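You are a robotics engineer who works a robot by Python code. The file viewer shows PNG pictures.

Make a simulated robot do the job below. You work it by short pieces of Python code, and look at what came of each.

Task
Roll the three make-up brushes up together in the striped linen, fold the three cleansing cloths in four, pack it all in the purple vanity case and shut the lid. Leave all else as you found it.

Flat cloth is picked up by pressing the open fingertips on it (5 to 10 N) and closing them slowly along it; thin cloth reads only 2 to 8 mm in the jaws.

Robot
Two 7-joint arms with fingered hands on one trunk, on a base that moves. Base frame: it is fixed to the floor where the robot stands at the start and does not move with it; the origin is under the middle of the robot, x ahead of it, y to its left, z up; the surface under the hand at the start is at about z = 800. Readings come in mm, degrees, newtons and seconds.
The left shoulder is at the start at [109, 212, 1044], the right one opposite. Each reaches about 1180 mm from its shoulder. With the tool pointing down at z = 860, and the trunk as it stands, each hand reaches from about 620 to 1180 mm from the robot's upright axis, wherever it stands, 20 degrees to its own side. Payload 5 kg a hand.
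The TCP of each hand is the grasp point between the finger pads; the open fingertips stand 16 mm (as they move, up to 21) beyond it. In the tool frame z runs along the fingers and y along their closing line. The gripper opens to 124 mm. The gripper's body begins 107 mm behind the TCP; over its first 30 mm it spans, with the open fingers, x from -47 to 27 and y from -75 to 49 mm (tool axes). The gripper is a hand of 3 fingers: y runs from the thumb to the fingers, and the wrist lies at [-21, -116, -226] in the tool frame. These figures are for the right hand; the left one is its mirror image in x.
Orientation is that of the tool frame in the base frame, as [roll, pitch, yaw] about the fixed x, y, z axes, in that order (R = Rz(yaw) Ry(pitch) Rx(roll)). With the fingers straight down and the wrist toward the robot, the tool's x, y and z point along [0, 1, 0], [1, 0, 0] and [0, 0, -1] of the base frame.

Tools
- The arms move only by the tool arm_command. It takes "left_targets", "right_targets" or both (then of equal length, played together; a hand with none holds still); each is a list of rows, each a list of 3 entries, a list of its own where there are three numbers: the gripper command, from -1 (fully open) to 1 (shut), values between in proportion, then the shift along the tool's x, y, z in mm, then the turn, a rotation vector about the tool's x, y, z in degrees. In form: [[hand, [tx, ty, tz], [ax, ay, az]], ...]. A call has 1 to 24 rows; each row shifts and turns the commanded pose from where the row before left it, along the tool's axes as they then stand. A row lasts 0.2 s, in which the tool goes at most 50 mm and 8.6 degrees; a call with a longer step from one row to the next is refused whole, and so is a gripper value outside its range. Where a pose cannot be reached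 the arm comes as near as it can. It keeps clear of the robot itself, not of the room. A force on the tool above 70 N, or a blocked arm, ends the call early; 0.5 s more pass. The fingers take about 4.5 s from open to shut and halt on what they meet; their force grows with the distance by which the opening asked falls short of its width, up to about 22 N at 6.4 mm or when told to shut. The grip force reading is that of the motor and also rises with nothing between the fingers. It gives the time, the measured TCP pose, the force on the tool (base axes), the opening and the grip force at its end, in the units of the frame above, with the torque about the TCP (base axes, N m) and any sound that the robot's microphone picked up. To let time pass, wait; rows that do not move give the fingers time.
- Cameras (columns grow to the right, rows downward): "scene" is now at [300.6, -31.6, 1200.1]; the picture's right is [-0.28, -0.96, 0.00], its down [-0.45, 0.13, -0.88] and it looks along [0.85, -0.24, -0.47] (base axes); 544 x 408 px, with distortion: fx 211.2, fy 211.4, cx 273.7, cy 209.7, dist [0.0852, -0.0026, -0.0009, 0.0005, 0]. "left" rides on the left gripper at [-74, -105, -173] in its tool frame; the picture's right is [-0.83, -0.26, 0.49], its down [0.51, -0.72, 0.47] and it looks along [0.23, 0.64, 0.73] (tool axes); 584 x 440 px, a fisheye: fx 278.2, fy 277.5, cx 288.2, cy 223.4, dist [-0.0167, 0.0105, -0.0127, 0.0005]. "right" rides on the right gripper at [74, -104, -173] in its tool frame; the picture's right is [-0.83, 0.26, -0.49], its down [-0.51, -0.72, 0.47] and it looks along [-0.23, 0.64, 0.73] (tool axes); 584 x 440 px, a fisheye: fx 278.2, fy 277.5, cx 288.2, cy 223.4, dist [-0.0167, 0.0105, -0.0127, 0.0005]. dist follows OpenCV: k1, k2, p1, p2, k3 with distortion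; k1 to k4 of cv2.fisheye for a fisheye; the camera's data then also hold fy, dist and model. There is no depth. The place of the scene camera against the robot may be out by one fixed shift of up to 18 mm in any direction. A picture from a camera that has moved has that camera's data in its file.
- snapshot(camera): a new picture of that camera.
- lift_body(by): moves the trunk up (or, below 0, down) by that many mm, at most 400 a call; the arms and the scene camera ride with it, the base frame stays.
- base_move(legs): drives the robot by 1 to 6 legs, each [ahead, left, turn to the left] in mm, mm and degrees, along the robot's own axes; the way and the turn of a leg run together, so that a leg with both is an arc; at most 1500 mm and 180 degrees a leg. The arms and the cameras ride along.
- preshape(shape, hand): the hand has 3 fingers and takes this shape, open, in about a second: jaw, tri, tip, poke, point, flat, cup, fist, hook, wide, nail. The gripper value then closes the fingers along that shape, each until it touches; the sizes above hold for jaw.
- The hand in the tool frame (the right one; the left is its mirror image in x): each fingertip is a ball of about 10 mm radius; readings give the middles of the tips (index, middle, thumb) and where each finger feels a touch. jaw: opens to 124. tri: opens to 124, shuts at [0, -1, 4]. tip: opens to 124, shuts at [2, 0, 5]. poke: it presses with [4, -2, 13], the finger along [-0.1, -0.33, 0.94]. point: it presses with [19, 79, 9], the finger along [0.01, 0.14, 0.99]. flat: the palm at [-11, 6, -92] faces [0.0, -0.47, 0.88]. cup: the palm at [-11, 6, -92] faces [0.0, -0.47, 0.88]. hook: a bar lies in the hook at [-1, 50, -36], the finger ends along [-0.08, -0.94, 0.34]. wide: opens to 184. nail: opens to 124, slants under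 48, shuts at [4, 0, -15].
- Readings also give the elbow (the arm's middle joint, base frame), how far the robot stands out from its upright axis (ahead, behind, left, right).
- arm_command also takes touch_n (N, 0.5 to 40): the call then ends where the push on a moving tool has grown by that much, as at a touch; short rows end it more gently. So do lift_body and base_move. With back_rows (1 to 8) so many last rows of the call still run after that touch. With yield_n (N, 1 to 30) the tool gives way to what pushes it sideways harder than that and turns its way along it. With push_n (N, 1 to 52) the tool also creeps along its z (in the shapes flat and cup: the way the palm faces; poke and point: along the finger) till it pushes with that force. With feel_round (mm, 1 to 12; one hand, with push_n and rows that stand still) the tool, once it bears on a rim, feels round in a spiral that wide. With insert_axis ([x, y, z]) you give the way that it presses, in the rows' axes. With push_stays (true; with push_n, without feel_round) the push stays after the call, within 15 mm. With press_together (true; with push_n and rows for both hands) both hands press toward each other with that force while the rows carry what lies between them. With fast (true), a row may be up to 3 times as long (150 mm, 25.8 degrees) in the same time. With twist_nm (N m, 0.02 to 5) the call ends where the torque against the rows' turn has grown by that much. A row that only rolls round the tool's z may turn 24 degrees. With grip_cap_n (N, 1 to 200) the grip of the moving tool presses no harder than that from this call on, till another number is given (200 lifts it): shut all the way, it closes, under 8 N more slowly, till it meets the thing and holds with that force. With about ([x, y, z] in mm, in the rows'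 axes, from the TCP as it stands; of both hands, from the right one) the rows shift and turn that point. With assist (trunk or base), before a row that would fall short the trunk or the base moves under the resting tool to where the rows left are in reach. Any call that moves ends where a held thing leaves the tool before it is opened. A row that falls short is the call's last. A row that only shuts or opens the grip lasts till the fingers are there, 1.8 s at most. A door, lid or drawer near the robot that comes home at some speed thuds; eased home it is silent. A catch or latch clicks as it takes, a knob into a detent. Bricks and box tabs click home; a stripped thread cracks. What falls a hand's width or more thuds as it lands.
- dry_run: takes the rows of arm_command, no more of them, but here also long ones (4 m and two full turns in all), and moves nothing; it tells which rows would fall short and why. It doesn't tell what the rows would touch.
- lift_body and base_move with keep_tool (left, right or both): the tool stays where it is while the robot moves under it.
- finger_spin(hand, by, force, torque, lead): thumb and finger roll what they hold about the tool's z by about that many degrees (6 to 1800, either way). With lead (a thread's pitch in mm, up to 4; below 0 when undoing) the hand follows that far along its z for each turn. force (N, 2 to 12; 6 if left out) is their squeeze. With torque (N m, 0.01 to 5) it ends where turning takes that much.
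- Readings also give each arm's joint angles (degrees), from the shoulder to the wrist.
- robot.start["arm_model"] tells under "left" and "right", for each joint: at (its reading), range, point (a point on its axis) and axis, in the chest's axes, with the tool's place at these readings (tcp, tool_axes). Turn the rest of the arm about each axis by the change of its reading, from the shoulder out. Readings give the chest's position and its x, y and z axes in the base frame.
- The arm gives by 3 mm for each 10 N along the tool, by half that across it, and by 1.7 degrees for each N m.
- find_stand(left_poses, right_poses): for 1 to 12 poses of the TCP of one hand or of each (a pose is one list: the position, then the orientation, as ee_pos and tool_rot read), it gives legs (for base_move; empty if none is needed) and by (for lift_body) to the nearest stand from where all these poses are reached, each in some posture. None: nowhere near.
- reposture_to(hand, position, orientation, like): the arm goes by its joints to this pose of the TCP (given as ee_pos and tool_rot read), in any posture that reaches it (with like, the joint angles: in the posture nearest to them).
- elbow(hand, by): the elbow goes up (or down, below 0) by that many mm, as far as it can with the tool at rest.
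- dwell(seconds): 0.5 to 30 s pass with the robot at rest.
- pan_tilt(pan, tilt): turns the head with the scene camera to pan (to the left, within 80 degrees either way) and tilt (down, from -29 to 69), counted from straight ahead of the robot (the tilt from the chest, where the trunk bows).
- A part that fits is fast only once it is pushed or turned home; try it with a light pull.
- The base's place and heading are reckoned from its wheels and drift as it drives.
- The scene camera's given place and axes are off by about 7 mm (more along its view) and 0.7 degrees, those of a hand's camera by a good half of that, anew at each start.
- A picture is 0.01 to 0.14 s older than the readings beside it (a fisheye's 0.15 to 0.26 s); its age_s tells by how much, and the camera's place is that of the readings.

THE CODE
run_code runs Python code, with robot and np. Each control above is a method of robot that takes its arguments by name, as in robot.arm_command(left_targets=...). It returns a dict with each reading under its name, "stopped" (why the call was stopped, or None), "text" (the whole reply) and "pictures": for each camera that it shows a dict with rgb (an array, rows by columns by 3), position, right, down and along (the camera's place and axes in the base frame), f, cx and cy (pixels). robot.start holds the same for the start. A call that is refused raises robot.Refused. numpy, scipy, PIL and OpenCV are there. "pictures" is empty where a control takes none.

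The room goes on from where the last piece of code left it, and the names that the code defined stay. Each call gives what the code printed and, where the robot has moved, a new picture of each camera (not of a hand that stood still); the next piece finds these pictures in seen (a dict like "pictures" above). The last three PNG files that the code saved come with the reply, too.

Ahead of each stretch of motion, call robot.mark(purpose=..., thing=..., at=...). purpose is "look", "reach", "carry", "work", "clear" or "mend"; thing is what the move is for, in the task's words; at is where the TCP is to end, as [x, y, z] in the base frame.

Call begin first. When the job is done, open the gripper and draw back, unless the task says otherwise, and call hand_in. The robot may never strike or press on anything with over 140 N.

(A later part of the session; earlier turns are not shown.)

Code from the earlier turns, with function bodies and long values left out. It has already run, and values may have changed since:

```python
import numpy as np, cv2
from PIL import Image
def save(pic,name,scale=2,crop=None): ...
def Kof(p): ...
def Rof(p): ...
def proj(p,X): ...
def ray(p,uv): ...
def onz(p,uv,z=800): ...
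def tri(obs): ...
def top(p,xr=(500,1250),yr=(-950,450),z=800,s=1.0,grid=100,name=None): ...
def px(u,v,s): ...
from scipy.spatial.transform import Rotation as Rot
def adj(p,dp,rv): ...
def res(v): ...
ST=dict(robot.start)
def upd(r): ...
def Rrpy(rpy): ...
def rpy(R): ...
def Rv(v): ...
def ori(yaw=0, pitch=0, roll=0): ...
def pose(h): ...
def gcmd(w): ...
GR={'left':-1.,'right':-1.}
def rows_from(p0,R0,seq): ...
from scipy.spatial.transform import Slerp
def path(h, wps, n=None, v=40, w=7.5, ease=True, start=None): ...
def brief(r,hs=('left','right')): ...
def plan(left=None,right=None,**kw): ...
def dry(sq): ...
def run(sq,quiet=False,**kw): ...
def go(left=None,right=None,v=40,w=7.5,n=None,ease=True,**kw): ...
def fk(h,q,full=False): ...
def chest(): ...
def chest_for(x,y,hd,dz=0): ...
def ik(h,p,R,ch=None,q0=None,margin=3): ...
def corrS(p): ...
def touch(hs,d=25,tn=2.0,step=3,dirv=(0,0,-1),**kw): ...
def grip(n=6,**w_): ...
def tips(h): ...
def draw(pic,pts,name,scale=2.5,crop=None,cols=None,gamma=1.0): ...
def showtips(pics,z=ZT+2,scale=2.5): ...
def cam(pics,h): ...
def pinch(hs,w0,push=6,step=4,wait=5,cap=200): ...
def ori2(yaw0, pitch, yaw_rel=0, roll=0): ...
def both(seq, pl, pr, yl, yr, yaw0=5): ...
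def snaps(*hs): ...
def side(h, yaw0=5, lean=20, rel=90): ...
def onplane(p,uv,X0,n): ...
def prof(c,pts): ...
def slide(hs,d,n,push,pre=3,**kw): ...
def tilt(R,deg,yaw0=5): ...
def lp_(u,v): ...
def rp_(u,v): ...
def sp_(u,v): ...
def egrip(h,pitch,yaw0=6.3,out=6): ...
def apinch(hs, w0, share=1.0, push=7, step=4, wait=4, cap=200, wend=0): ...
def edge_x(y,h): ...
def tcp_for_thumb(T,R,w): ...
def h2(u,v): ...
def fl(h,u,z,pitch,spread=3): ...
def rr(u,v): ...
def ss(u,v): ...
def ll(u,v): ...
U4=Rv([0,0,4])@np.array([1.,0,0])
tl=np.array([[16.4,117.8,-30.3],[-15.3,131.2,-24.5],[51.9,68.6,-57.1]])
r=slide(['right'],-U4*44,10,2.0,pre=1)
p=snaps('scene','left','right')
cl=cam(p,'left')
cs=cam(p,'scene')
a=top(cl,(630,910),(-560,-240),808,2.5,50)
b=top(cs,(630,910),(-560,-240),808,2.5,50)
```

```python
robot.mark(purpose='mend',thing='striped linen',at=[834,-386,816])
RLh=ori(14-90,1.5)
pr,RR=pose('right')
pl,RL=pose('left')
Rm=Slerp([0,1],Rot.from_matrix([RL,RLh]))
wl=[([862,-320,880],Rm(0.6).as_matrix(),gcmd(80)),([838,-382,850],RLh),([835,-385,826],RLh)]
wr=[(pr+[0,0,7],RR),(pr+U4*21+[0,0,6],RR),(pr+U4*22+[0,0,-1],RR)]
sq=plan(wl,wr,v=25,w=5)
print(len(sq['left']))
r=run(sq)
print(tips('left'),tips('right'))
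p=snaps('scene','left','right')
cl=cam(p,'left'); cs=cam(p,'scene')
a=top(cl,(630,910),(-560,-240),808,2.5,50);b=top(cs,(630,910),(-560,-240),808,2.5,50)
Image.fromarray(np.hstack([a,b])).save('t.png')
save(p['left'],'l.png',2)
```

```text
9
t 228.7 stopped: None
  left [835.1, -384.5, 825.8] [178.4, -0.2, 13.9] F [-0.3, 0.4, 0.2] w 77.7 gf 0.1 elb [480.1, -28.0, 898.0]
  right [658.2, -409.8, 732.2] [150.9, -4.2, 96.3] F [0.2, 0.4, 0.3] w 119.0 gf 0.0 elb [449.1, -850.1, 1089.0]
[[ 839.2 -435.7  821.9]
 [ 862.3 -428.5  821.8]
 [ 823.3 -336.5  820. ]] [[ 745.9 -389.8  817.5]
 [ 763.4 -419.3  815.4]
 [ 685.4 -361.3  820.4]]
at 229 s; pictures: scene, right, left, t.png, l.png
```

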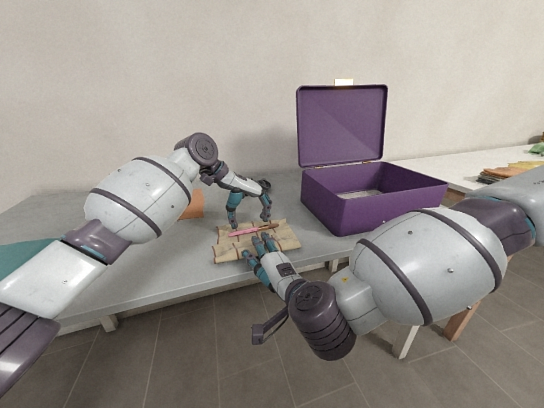

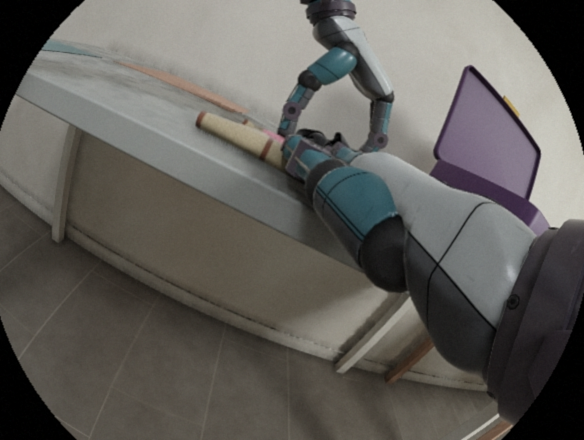

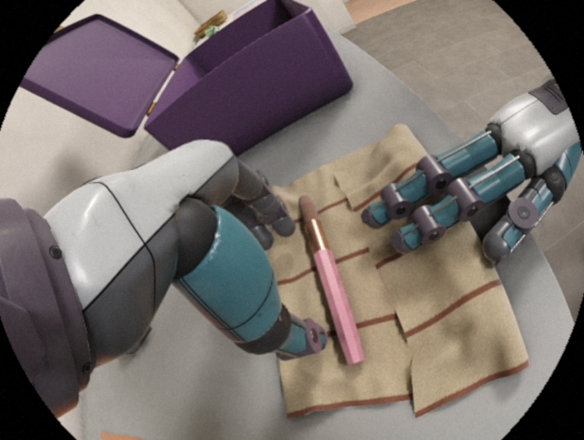

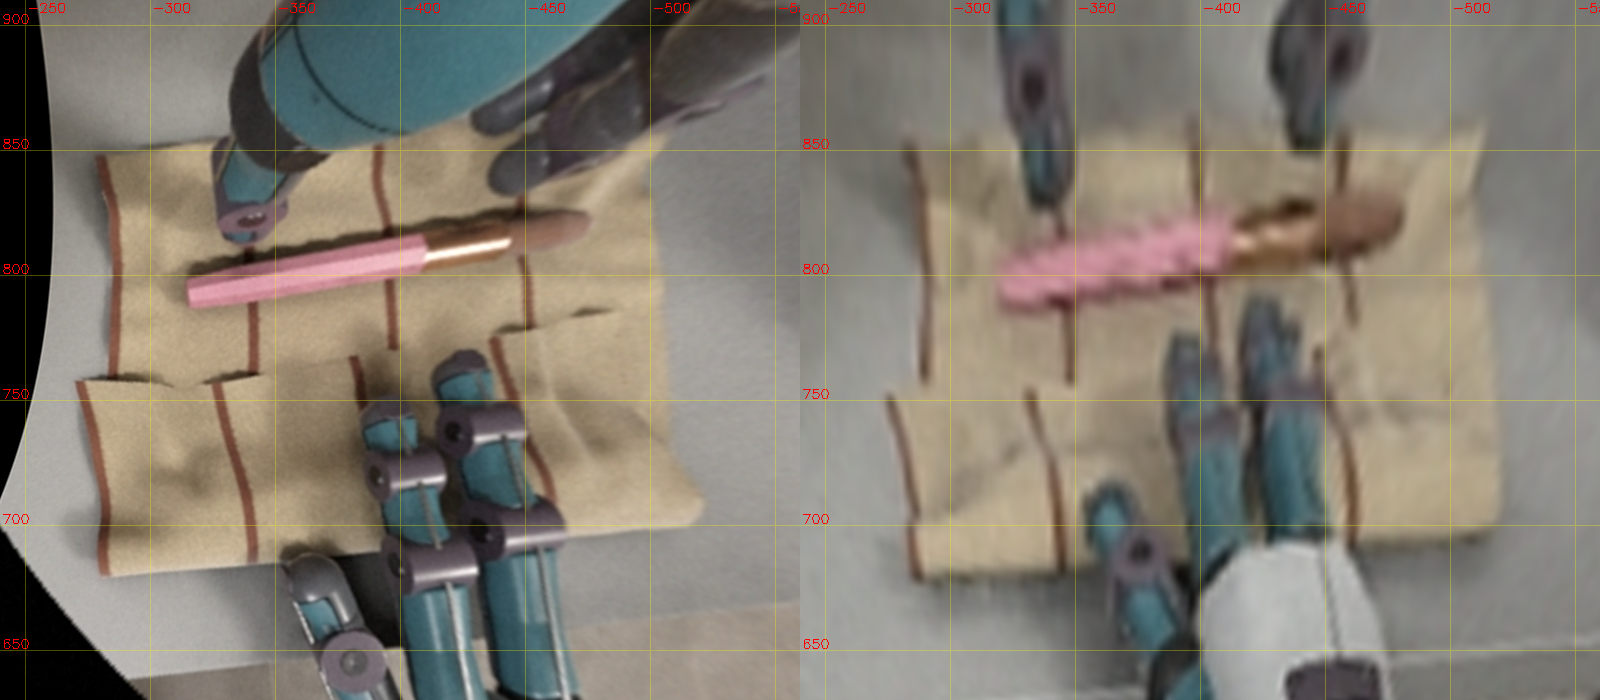

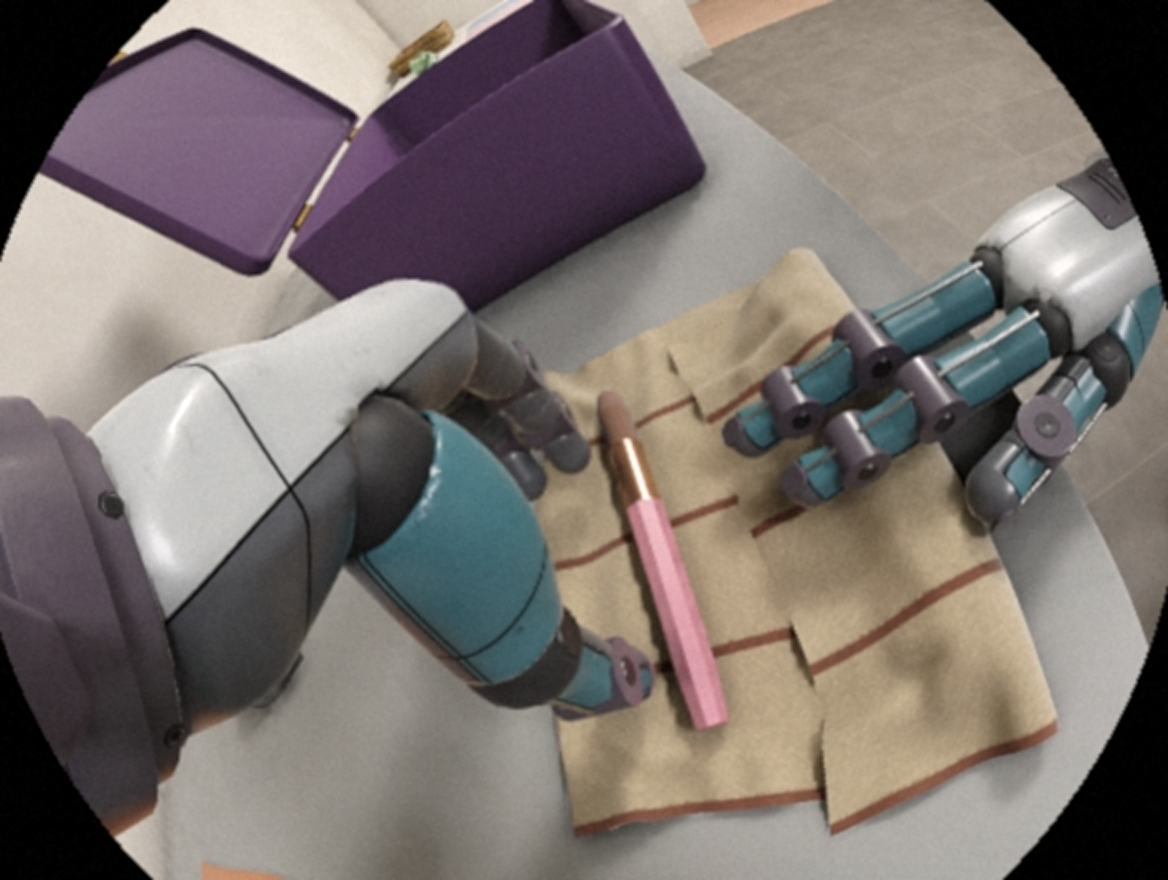

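```python
r=touch('left',d=14,tn=2,step=3)
r=run({'left':[(*pose('left'),GR['left'])]*3},push_n=6,push_stays=True)
print(r.get('left_touch'))
r=slide(['right'],-U4*42,9,2.0,pre=2)
print(tips('right'),r.get('right_touch'))
p=snaps('scene','left','right')
cl=cam(p,'left'); cs=cam(p,'scene')
a=top(cl,(620,900),(-560,-240),808,2.5,50);b=top(cs,(620,900),(-560,-240),808,2.5,50)
Image.fromarray(np.hstack([a,b])).save('t.png')
save(p['left'],'l.png',2)
```

```text
t 230.5 stopped: stopped in row 5 (left hand): the force on the tool changed by as much as was asked; the commanded pose now lies on the row's line, as far along as the tool got
  left [835.0, -384.7, 812.8] [178.4, -0.2, 13.8] F [0.1, 0.0, 0.1] w 77.7 gf 0.0 elb [478.1, -28.1, 891.0]
t 231.6 stopped: None
  left [834.7, -384.7, 812.2] [178.7, -0.3, 13.8] F [0.7, -0.2, 5.1] w 78.4 gf 0.0 elb [477.9, -29.0, 891.2]
[None, None, [-5.4, -57.2, 15.3]]
t 234.3 stopped: None
  right [616.0, -412.8, 733.5] [150.4, -4.3, 96.3] F [2.4, 0.5, 5.2] w 0.0 gf 0.1 elb [445.9, -856.0, 1081.1]
[[ 702.5 -393.3  819.6]
 [ 719.5 -422.6  819.6]
 [ 642.5 -364.5  822. ]] [[15.9, 110.4, -28.8], None, None]
at 235 s; pictures: scene, right, left, t.png, l.png
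```

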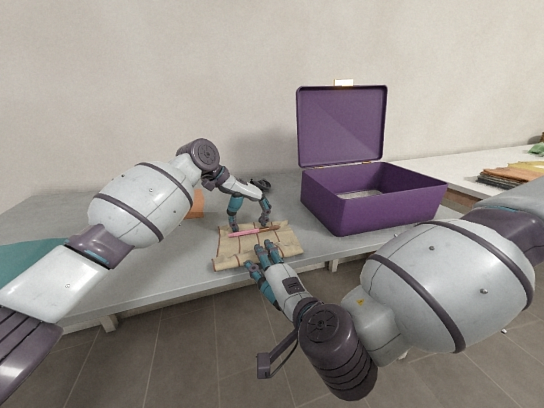

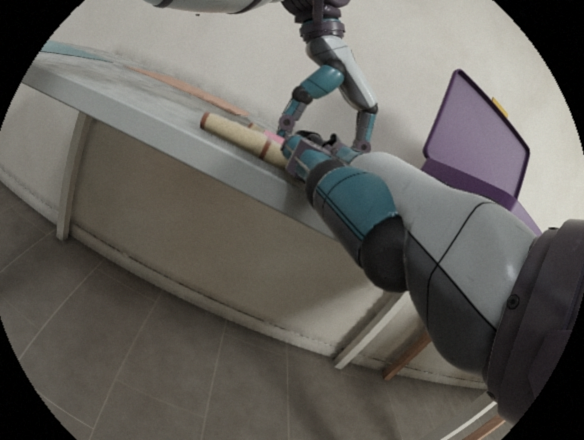

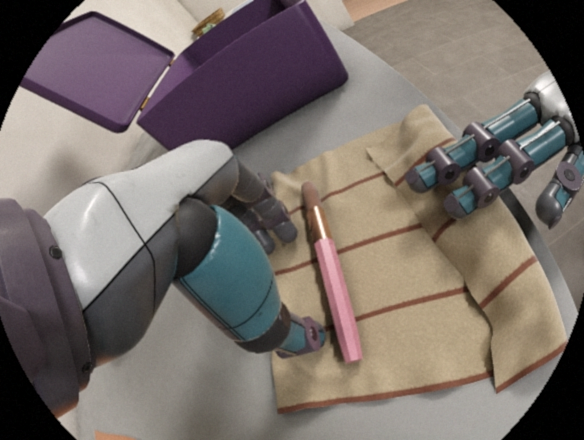

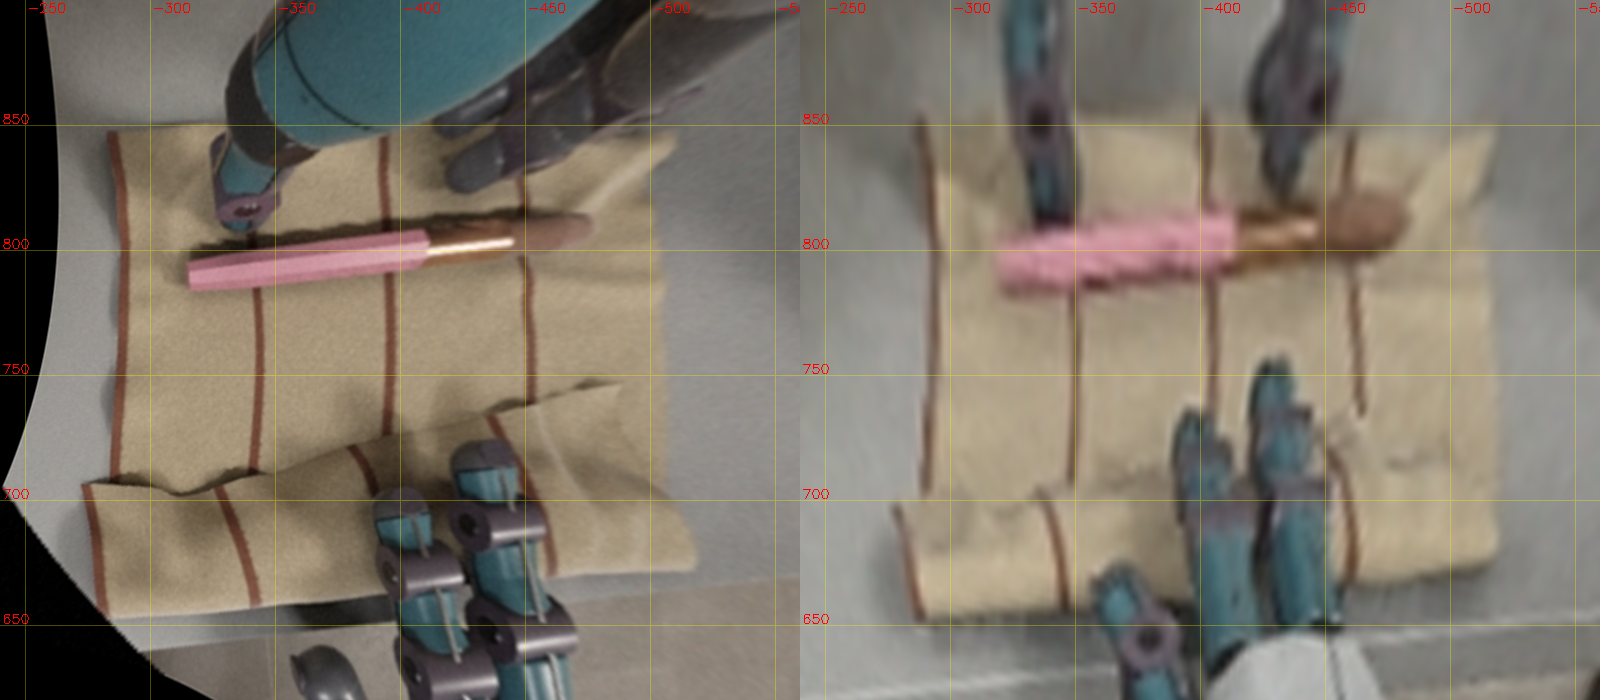

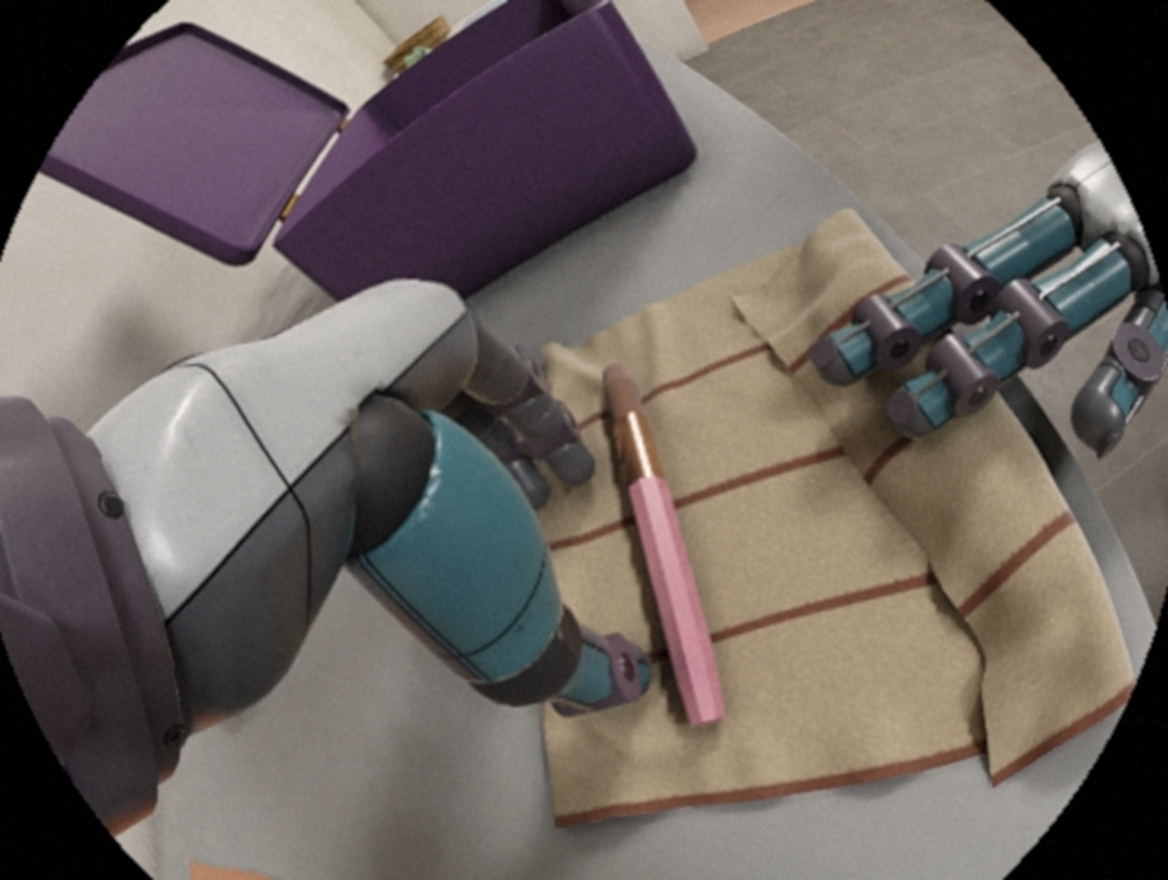

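```python
pr,RR=pose('right')
RF3=ori(4,27,7)
tgt=np.array([687,-441,828.])-RF3@tl[1]
r=go(right=[(pr+[0,0,9],RR),(tgt+[8,3,4],RF3),(tgt,RF3)],v=14,w=3)
p=snaps('scene','left')
cl=cam(p,'left'); cs=cam(p,'scene')
a=top(cl,(620,900),(-560,-240),812,2.5,50);b=top(cs,(620,900),(-560,-240),812,2.5,50)
Image.fromarray(np.hstack([a,b])).save('t.png')
draw(cl,[], 'l.png',4,(330,80,584,420),gamma=0.8)
print(tips('right'))
```

```text
t 236.2 stopped: None
  right [588.4, -426.5, 750.2] [153.3, -6.0, 97.0] F [0.9, 0.4, -0.2] w 0.0 gf 0.1 elb [419.1, -885.1, 1092.1]
[[ 679.4 -408.   832.1]
 [ 696.5 -436.5  827.9]
 [ 618.8 -379.8  838.3]]
at 236 s; pictures: scene, right, t.png, l.png
```

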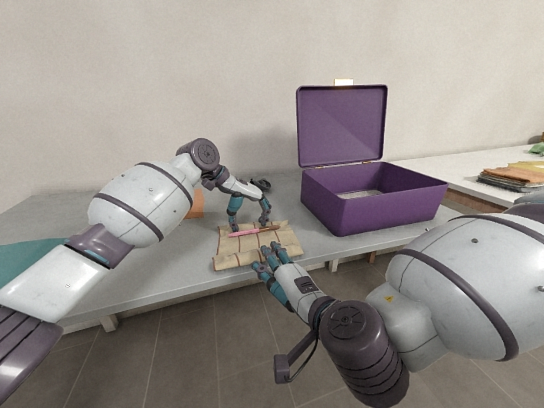

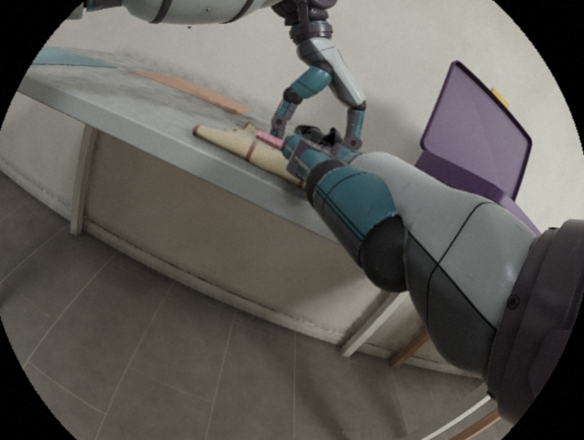

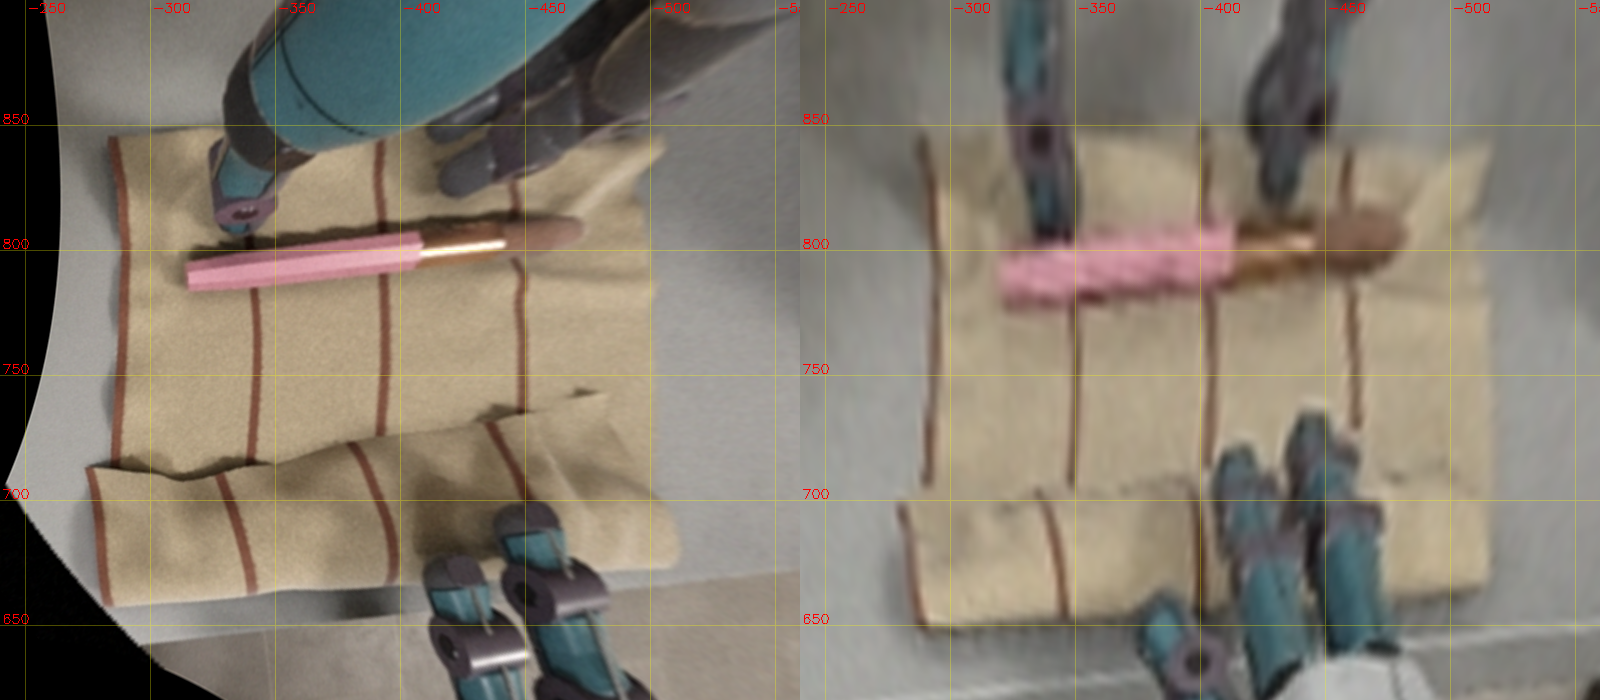

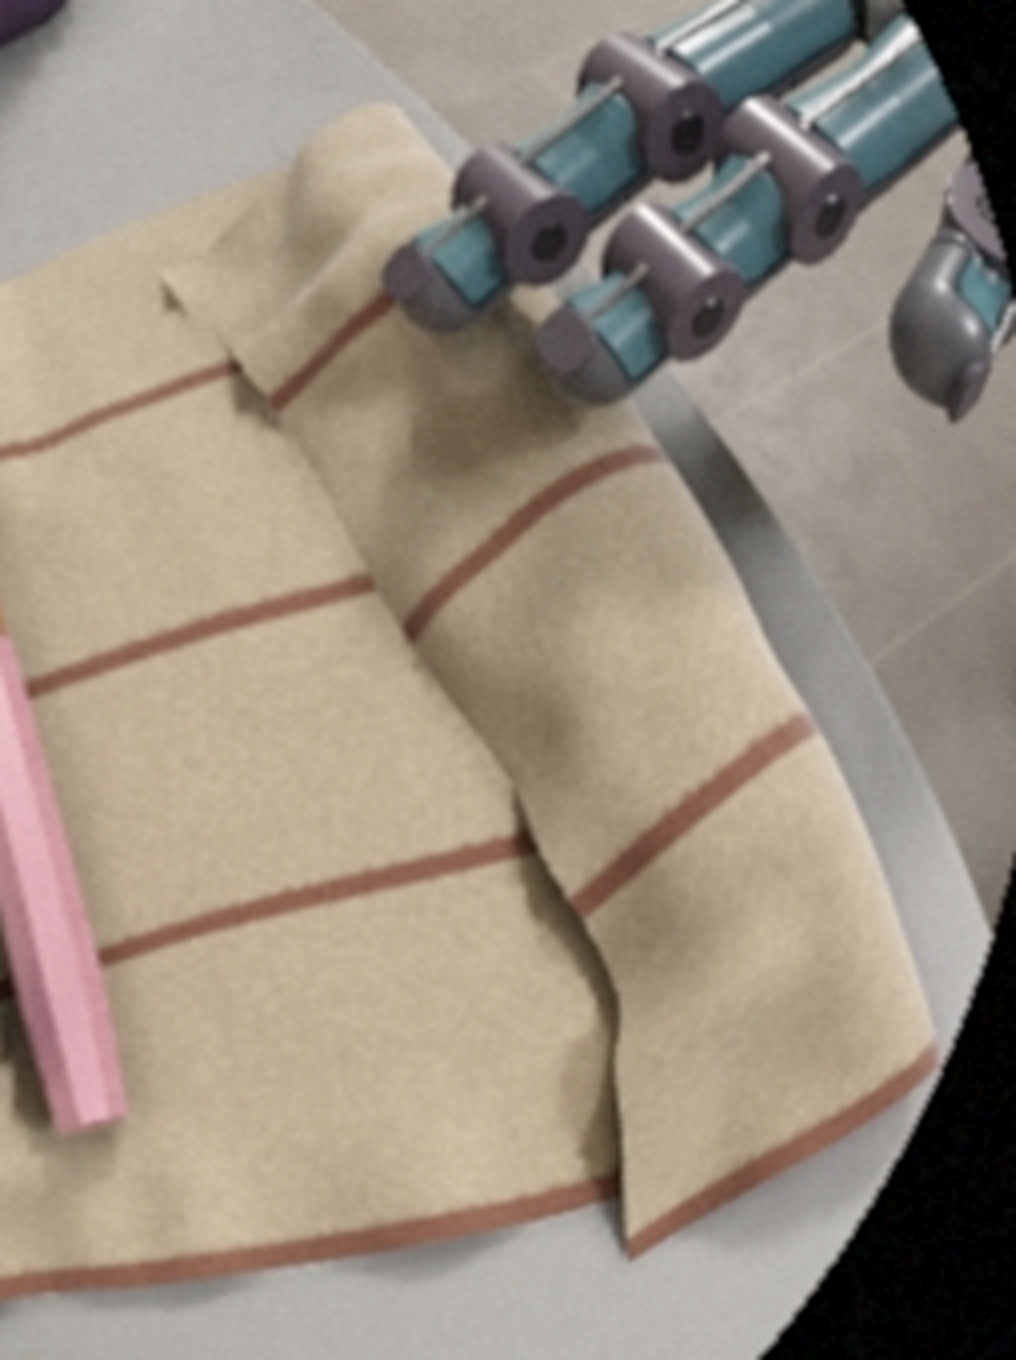

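```python
print(ST['right_joint angles'])
RF3=ori(4,12,7)
tgt=np.array([687,-441,828.])-RF3@tl[1]
q,e,ea,pts=ik('right',tgt-U4*16,RF3); print(np.round(q),e)
r=go(right=[(tgt,RF3)],v=14,w=4)
print(tips('right'))
r=touch('right',d=9,tn=1.5,step=2.5)
print(tips('right'),r.get('right_touch'))
p=snaps('scene','left')
cl=cam(p,'left'); cs=cam(p,'scene')
a=top(cl,(620,900),(-560,-240),812,2.5,50);b=top(cs,(620,900),(-560,-240),812,2.5,50)
Image.fromarray(np.hstack([a,b])).save('t.png')
draw(cl,[], 'l.png',4,(330,80,584,420),gamma=0.8)
```

```text
[-39.2, 127.9, 48.4, 143.8, 1.9, -78.5, 118.5]
[-35. 123.  61. 141.  41. -68.  99.] 21.018852618754405
t 236.9 stopped: None
  right [587.6, -426.6, 751.6] [153.8, -6.1, 96.9] F [0.4, 0.2, -0.6] w 0.0 gf 0.0 elb [417.9, -885.9, 1093.0]
[[ 679.4 -408.2  832.7]
 [ 696.4 -436.8  828.3]
 [ 618.8 -380.   839.5]]
t 238.5 stopped: stopped in row 4 (right hand): the force on the tool changed by as much as was asked; the commanded pose now lies on the row's line, as far along as the tool got
  right [588.0, -426.6, 744.3] [153.5, -6.1, 96.9] F [0.2, 0.7, 0.9] w 0.0 gf 0.0 elb [420.0, -884.1, 1088.0]
[[ 679.4 -408.3  825.9]
 [ 696.6 -437.8  823.4]
 [ 618.8 -380.1  832.4]] None
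at 238 s; pictures: scene, right, t.png, l.png
```

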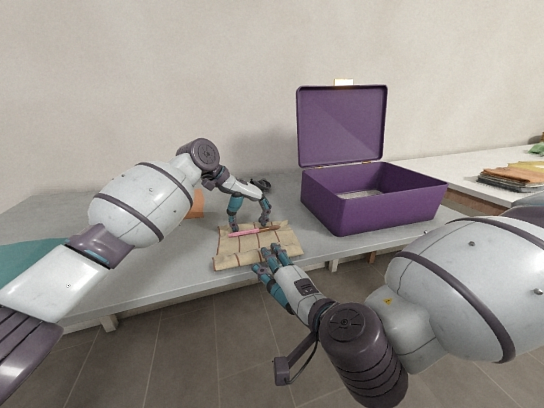

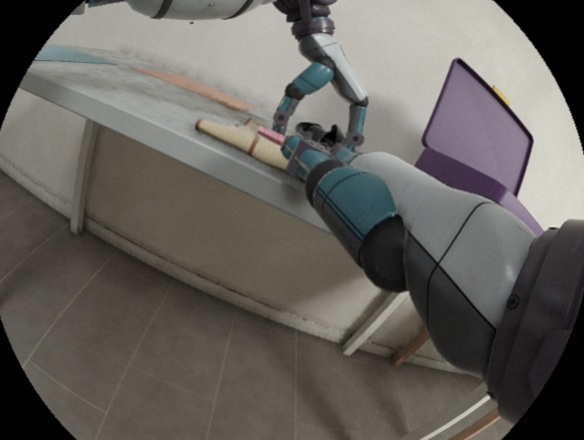

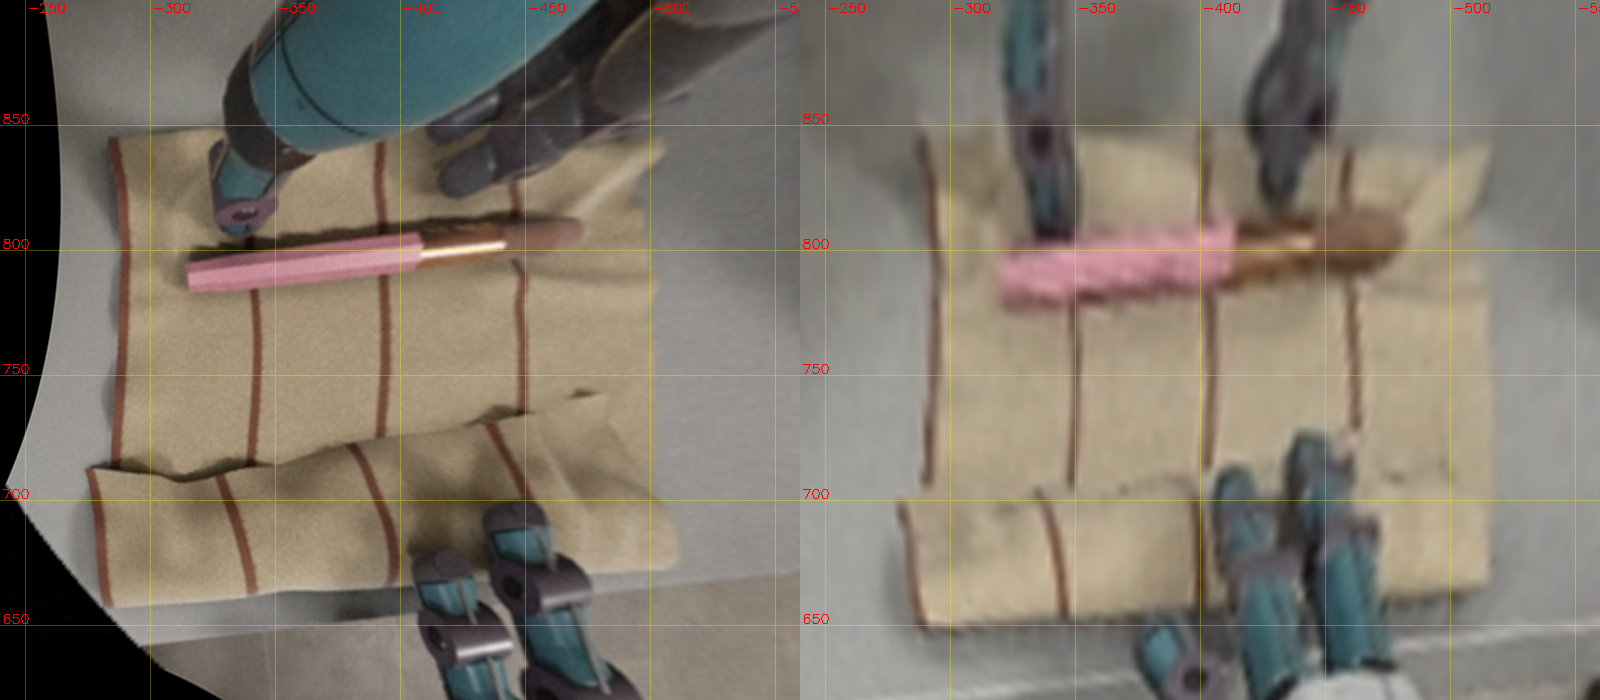

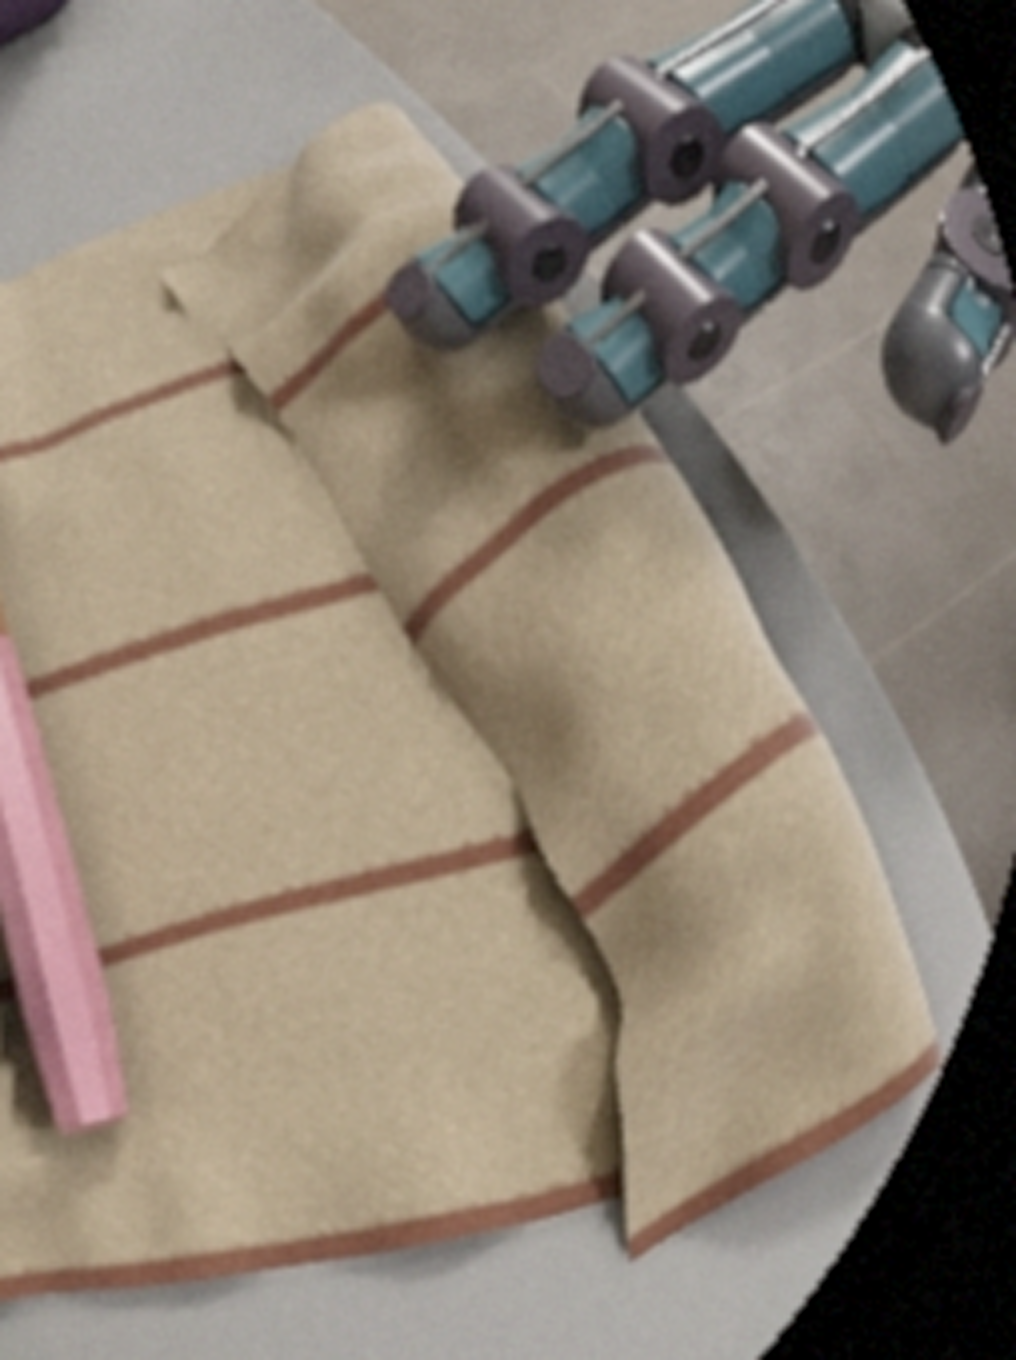

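```python
r=upd(robot.base_move(legs=[[-80,0,0]],keep_tool='both'))
brief(r,['left','right']); print(ST['robot x, y, heading'],ST['right_joint angles'],ST['left_joint angles'])
print(tips('right'),tips('left'),r.get('right_touch'),r.get('left_touch'))
p=snaps('scene','left')
cl=cam(p,'left'); cs=cam(p,'scene')
a=top(cl,(620,900),(-560,-240),812,2.5,50);b=top(cs,(620,900),(-560,-240),812,2.5,50)
Image.fromarray(np.hstack([a,b])).save('t.png')
draw(cl,[], 'l.png',4,(330,80,584,420),gamma=0.8)
```

```text
t 240.9 stopped: None
  left [834.9, -385.5, 811.8] [178.9, -0.1, 13.8] F [0.4, 1.0, 5.9] w 70.6 gf 0.1 elb [425.0, -102.0, 945.1]
  right [588.7, -426.4, 744.5] [153.7, -6.1, 96.9] F [0.1, -0.2, 1.6] w 0.0 gf 0.0 elb [352.0, -877.0, 1099.9]
[-128.0, -362.0, 5.2] [-38.4, 130.3, 50.4, 133.4, 5.8, -69.5, 117.7] [113.2, 2.6, -48.8, 44.3, 78.4, -79.8, -49.6]
[[ 680.3 -408.1  825.8]
 [ 697.8 -436.9  821.8]
 [ 619.8 -379.8  832.4]] [[ 837.3 -429.   807.3]
 [ 861.  -424.1  807.2]
 [ 824.6 -338.4  806.3]] [None, [-16.2, 126.6, -16.0], None] [None, None, [-3.1, -54.5, 16.2]]
at 241 s; pictures: scene, t.png, l.png
```

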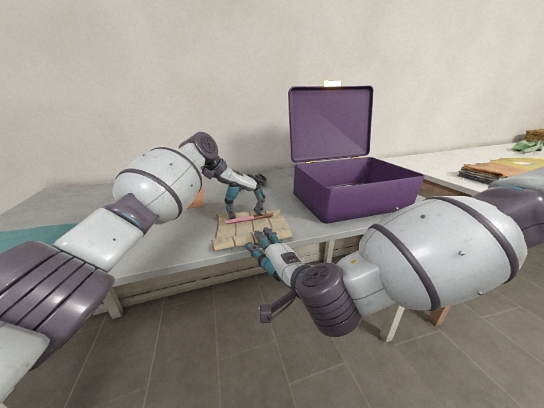

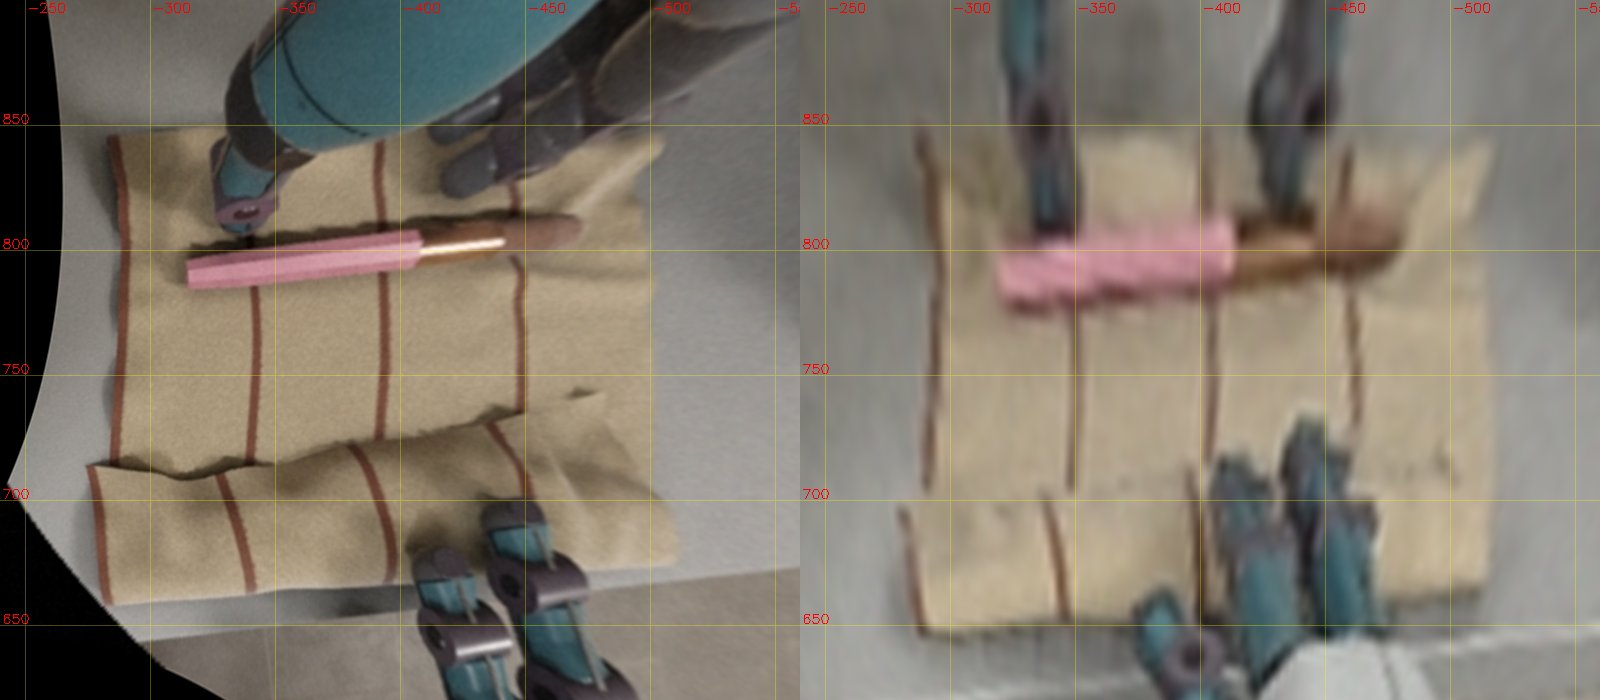

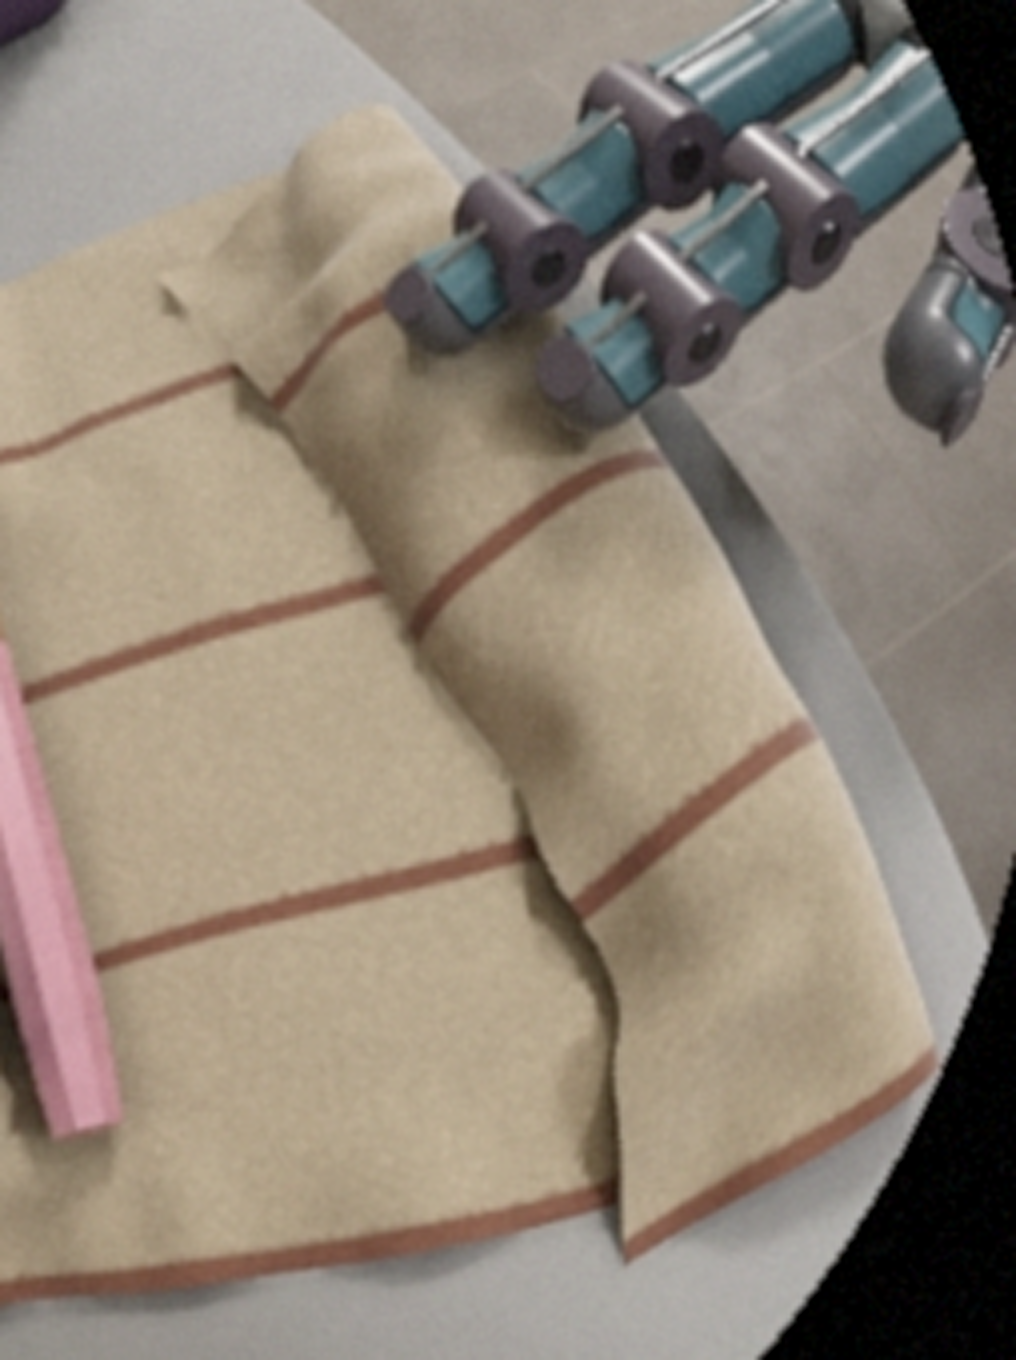

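```python
r=slide(['right'],-U4*16,5,2.0,pre=1)
print(tips('right'),r.get('right_touch'))
p=snaps('scene','left')
cl=cam(p,'left'); cs=cam(p,'scene')
a=top(cl,(620,900),(-560,-240),812,2.5,50);b=top(cs,(620,900),(-560,-240),812,2.5,50)
Image.fromarray(np.hstack([a,b])).save('t.png')
draw(cl,[], 'l.png',4,(330,80,584,420),gamma=0.8)
```

```text
t 242.8 stopped: None
  right [572.7, -427.0, 743.6] [153.3, -6.1, 96.9] F [0.6, 0.1, 1.3] w 0.0 gf 0.0 elb [350.0, -879.0, 1097.1]
[[ 663.8 -408.8  825.5]
 [ 681.2 -437.7  821.6]
 [ 603.2 -380.5  831.8]] None
at 243 s; pictures: scene, right, t.png, l.png
```

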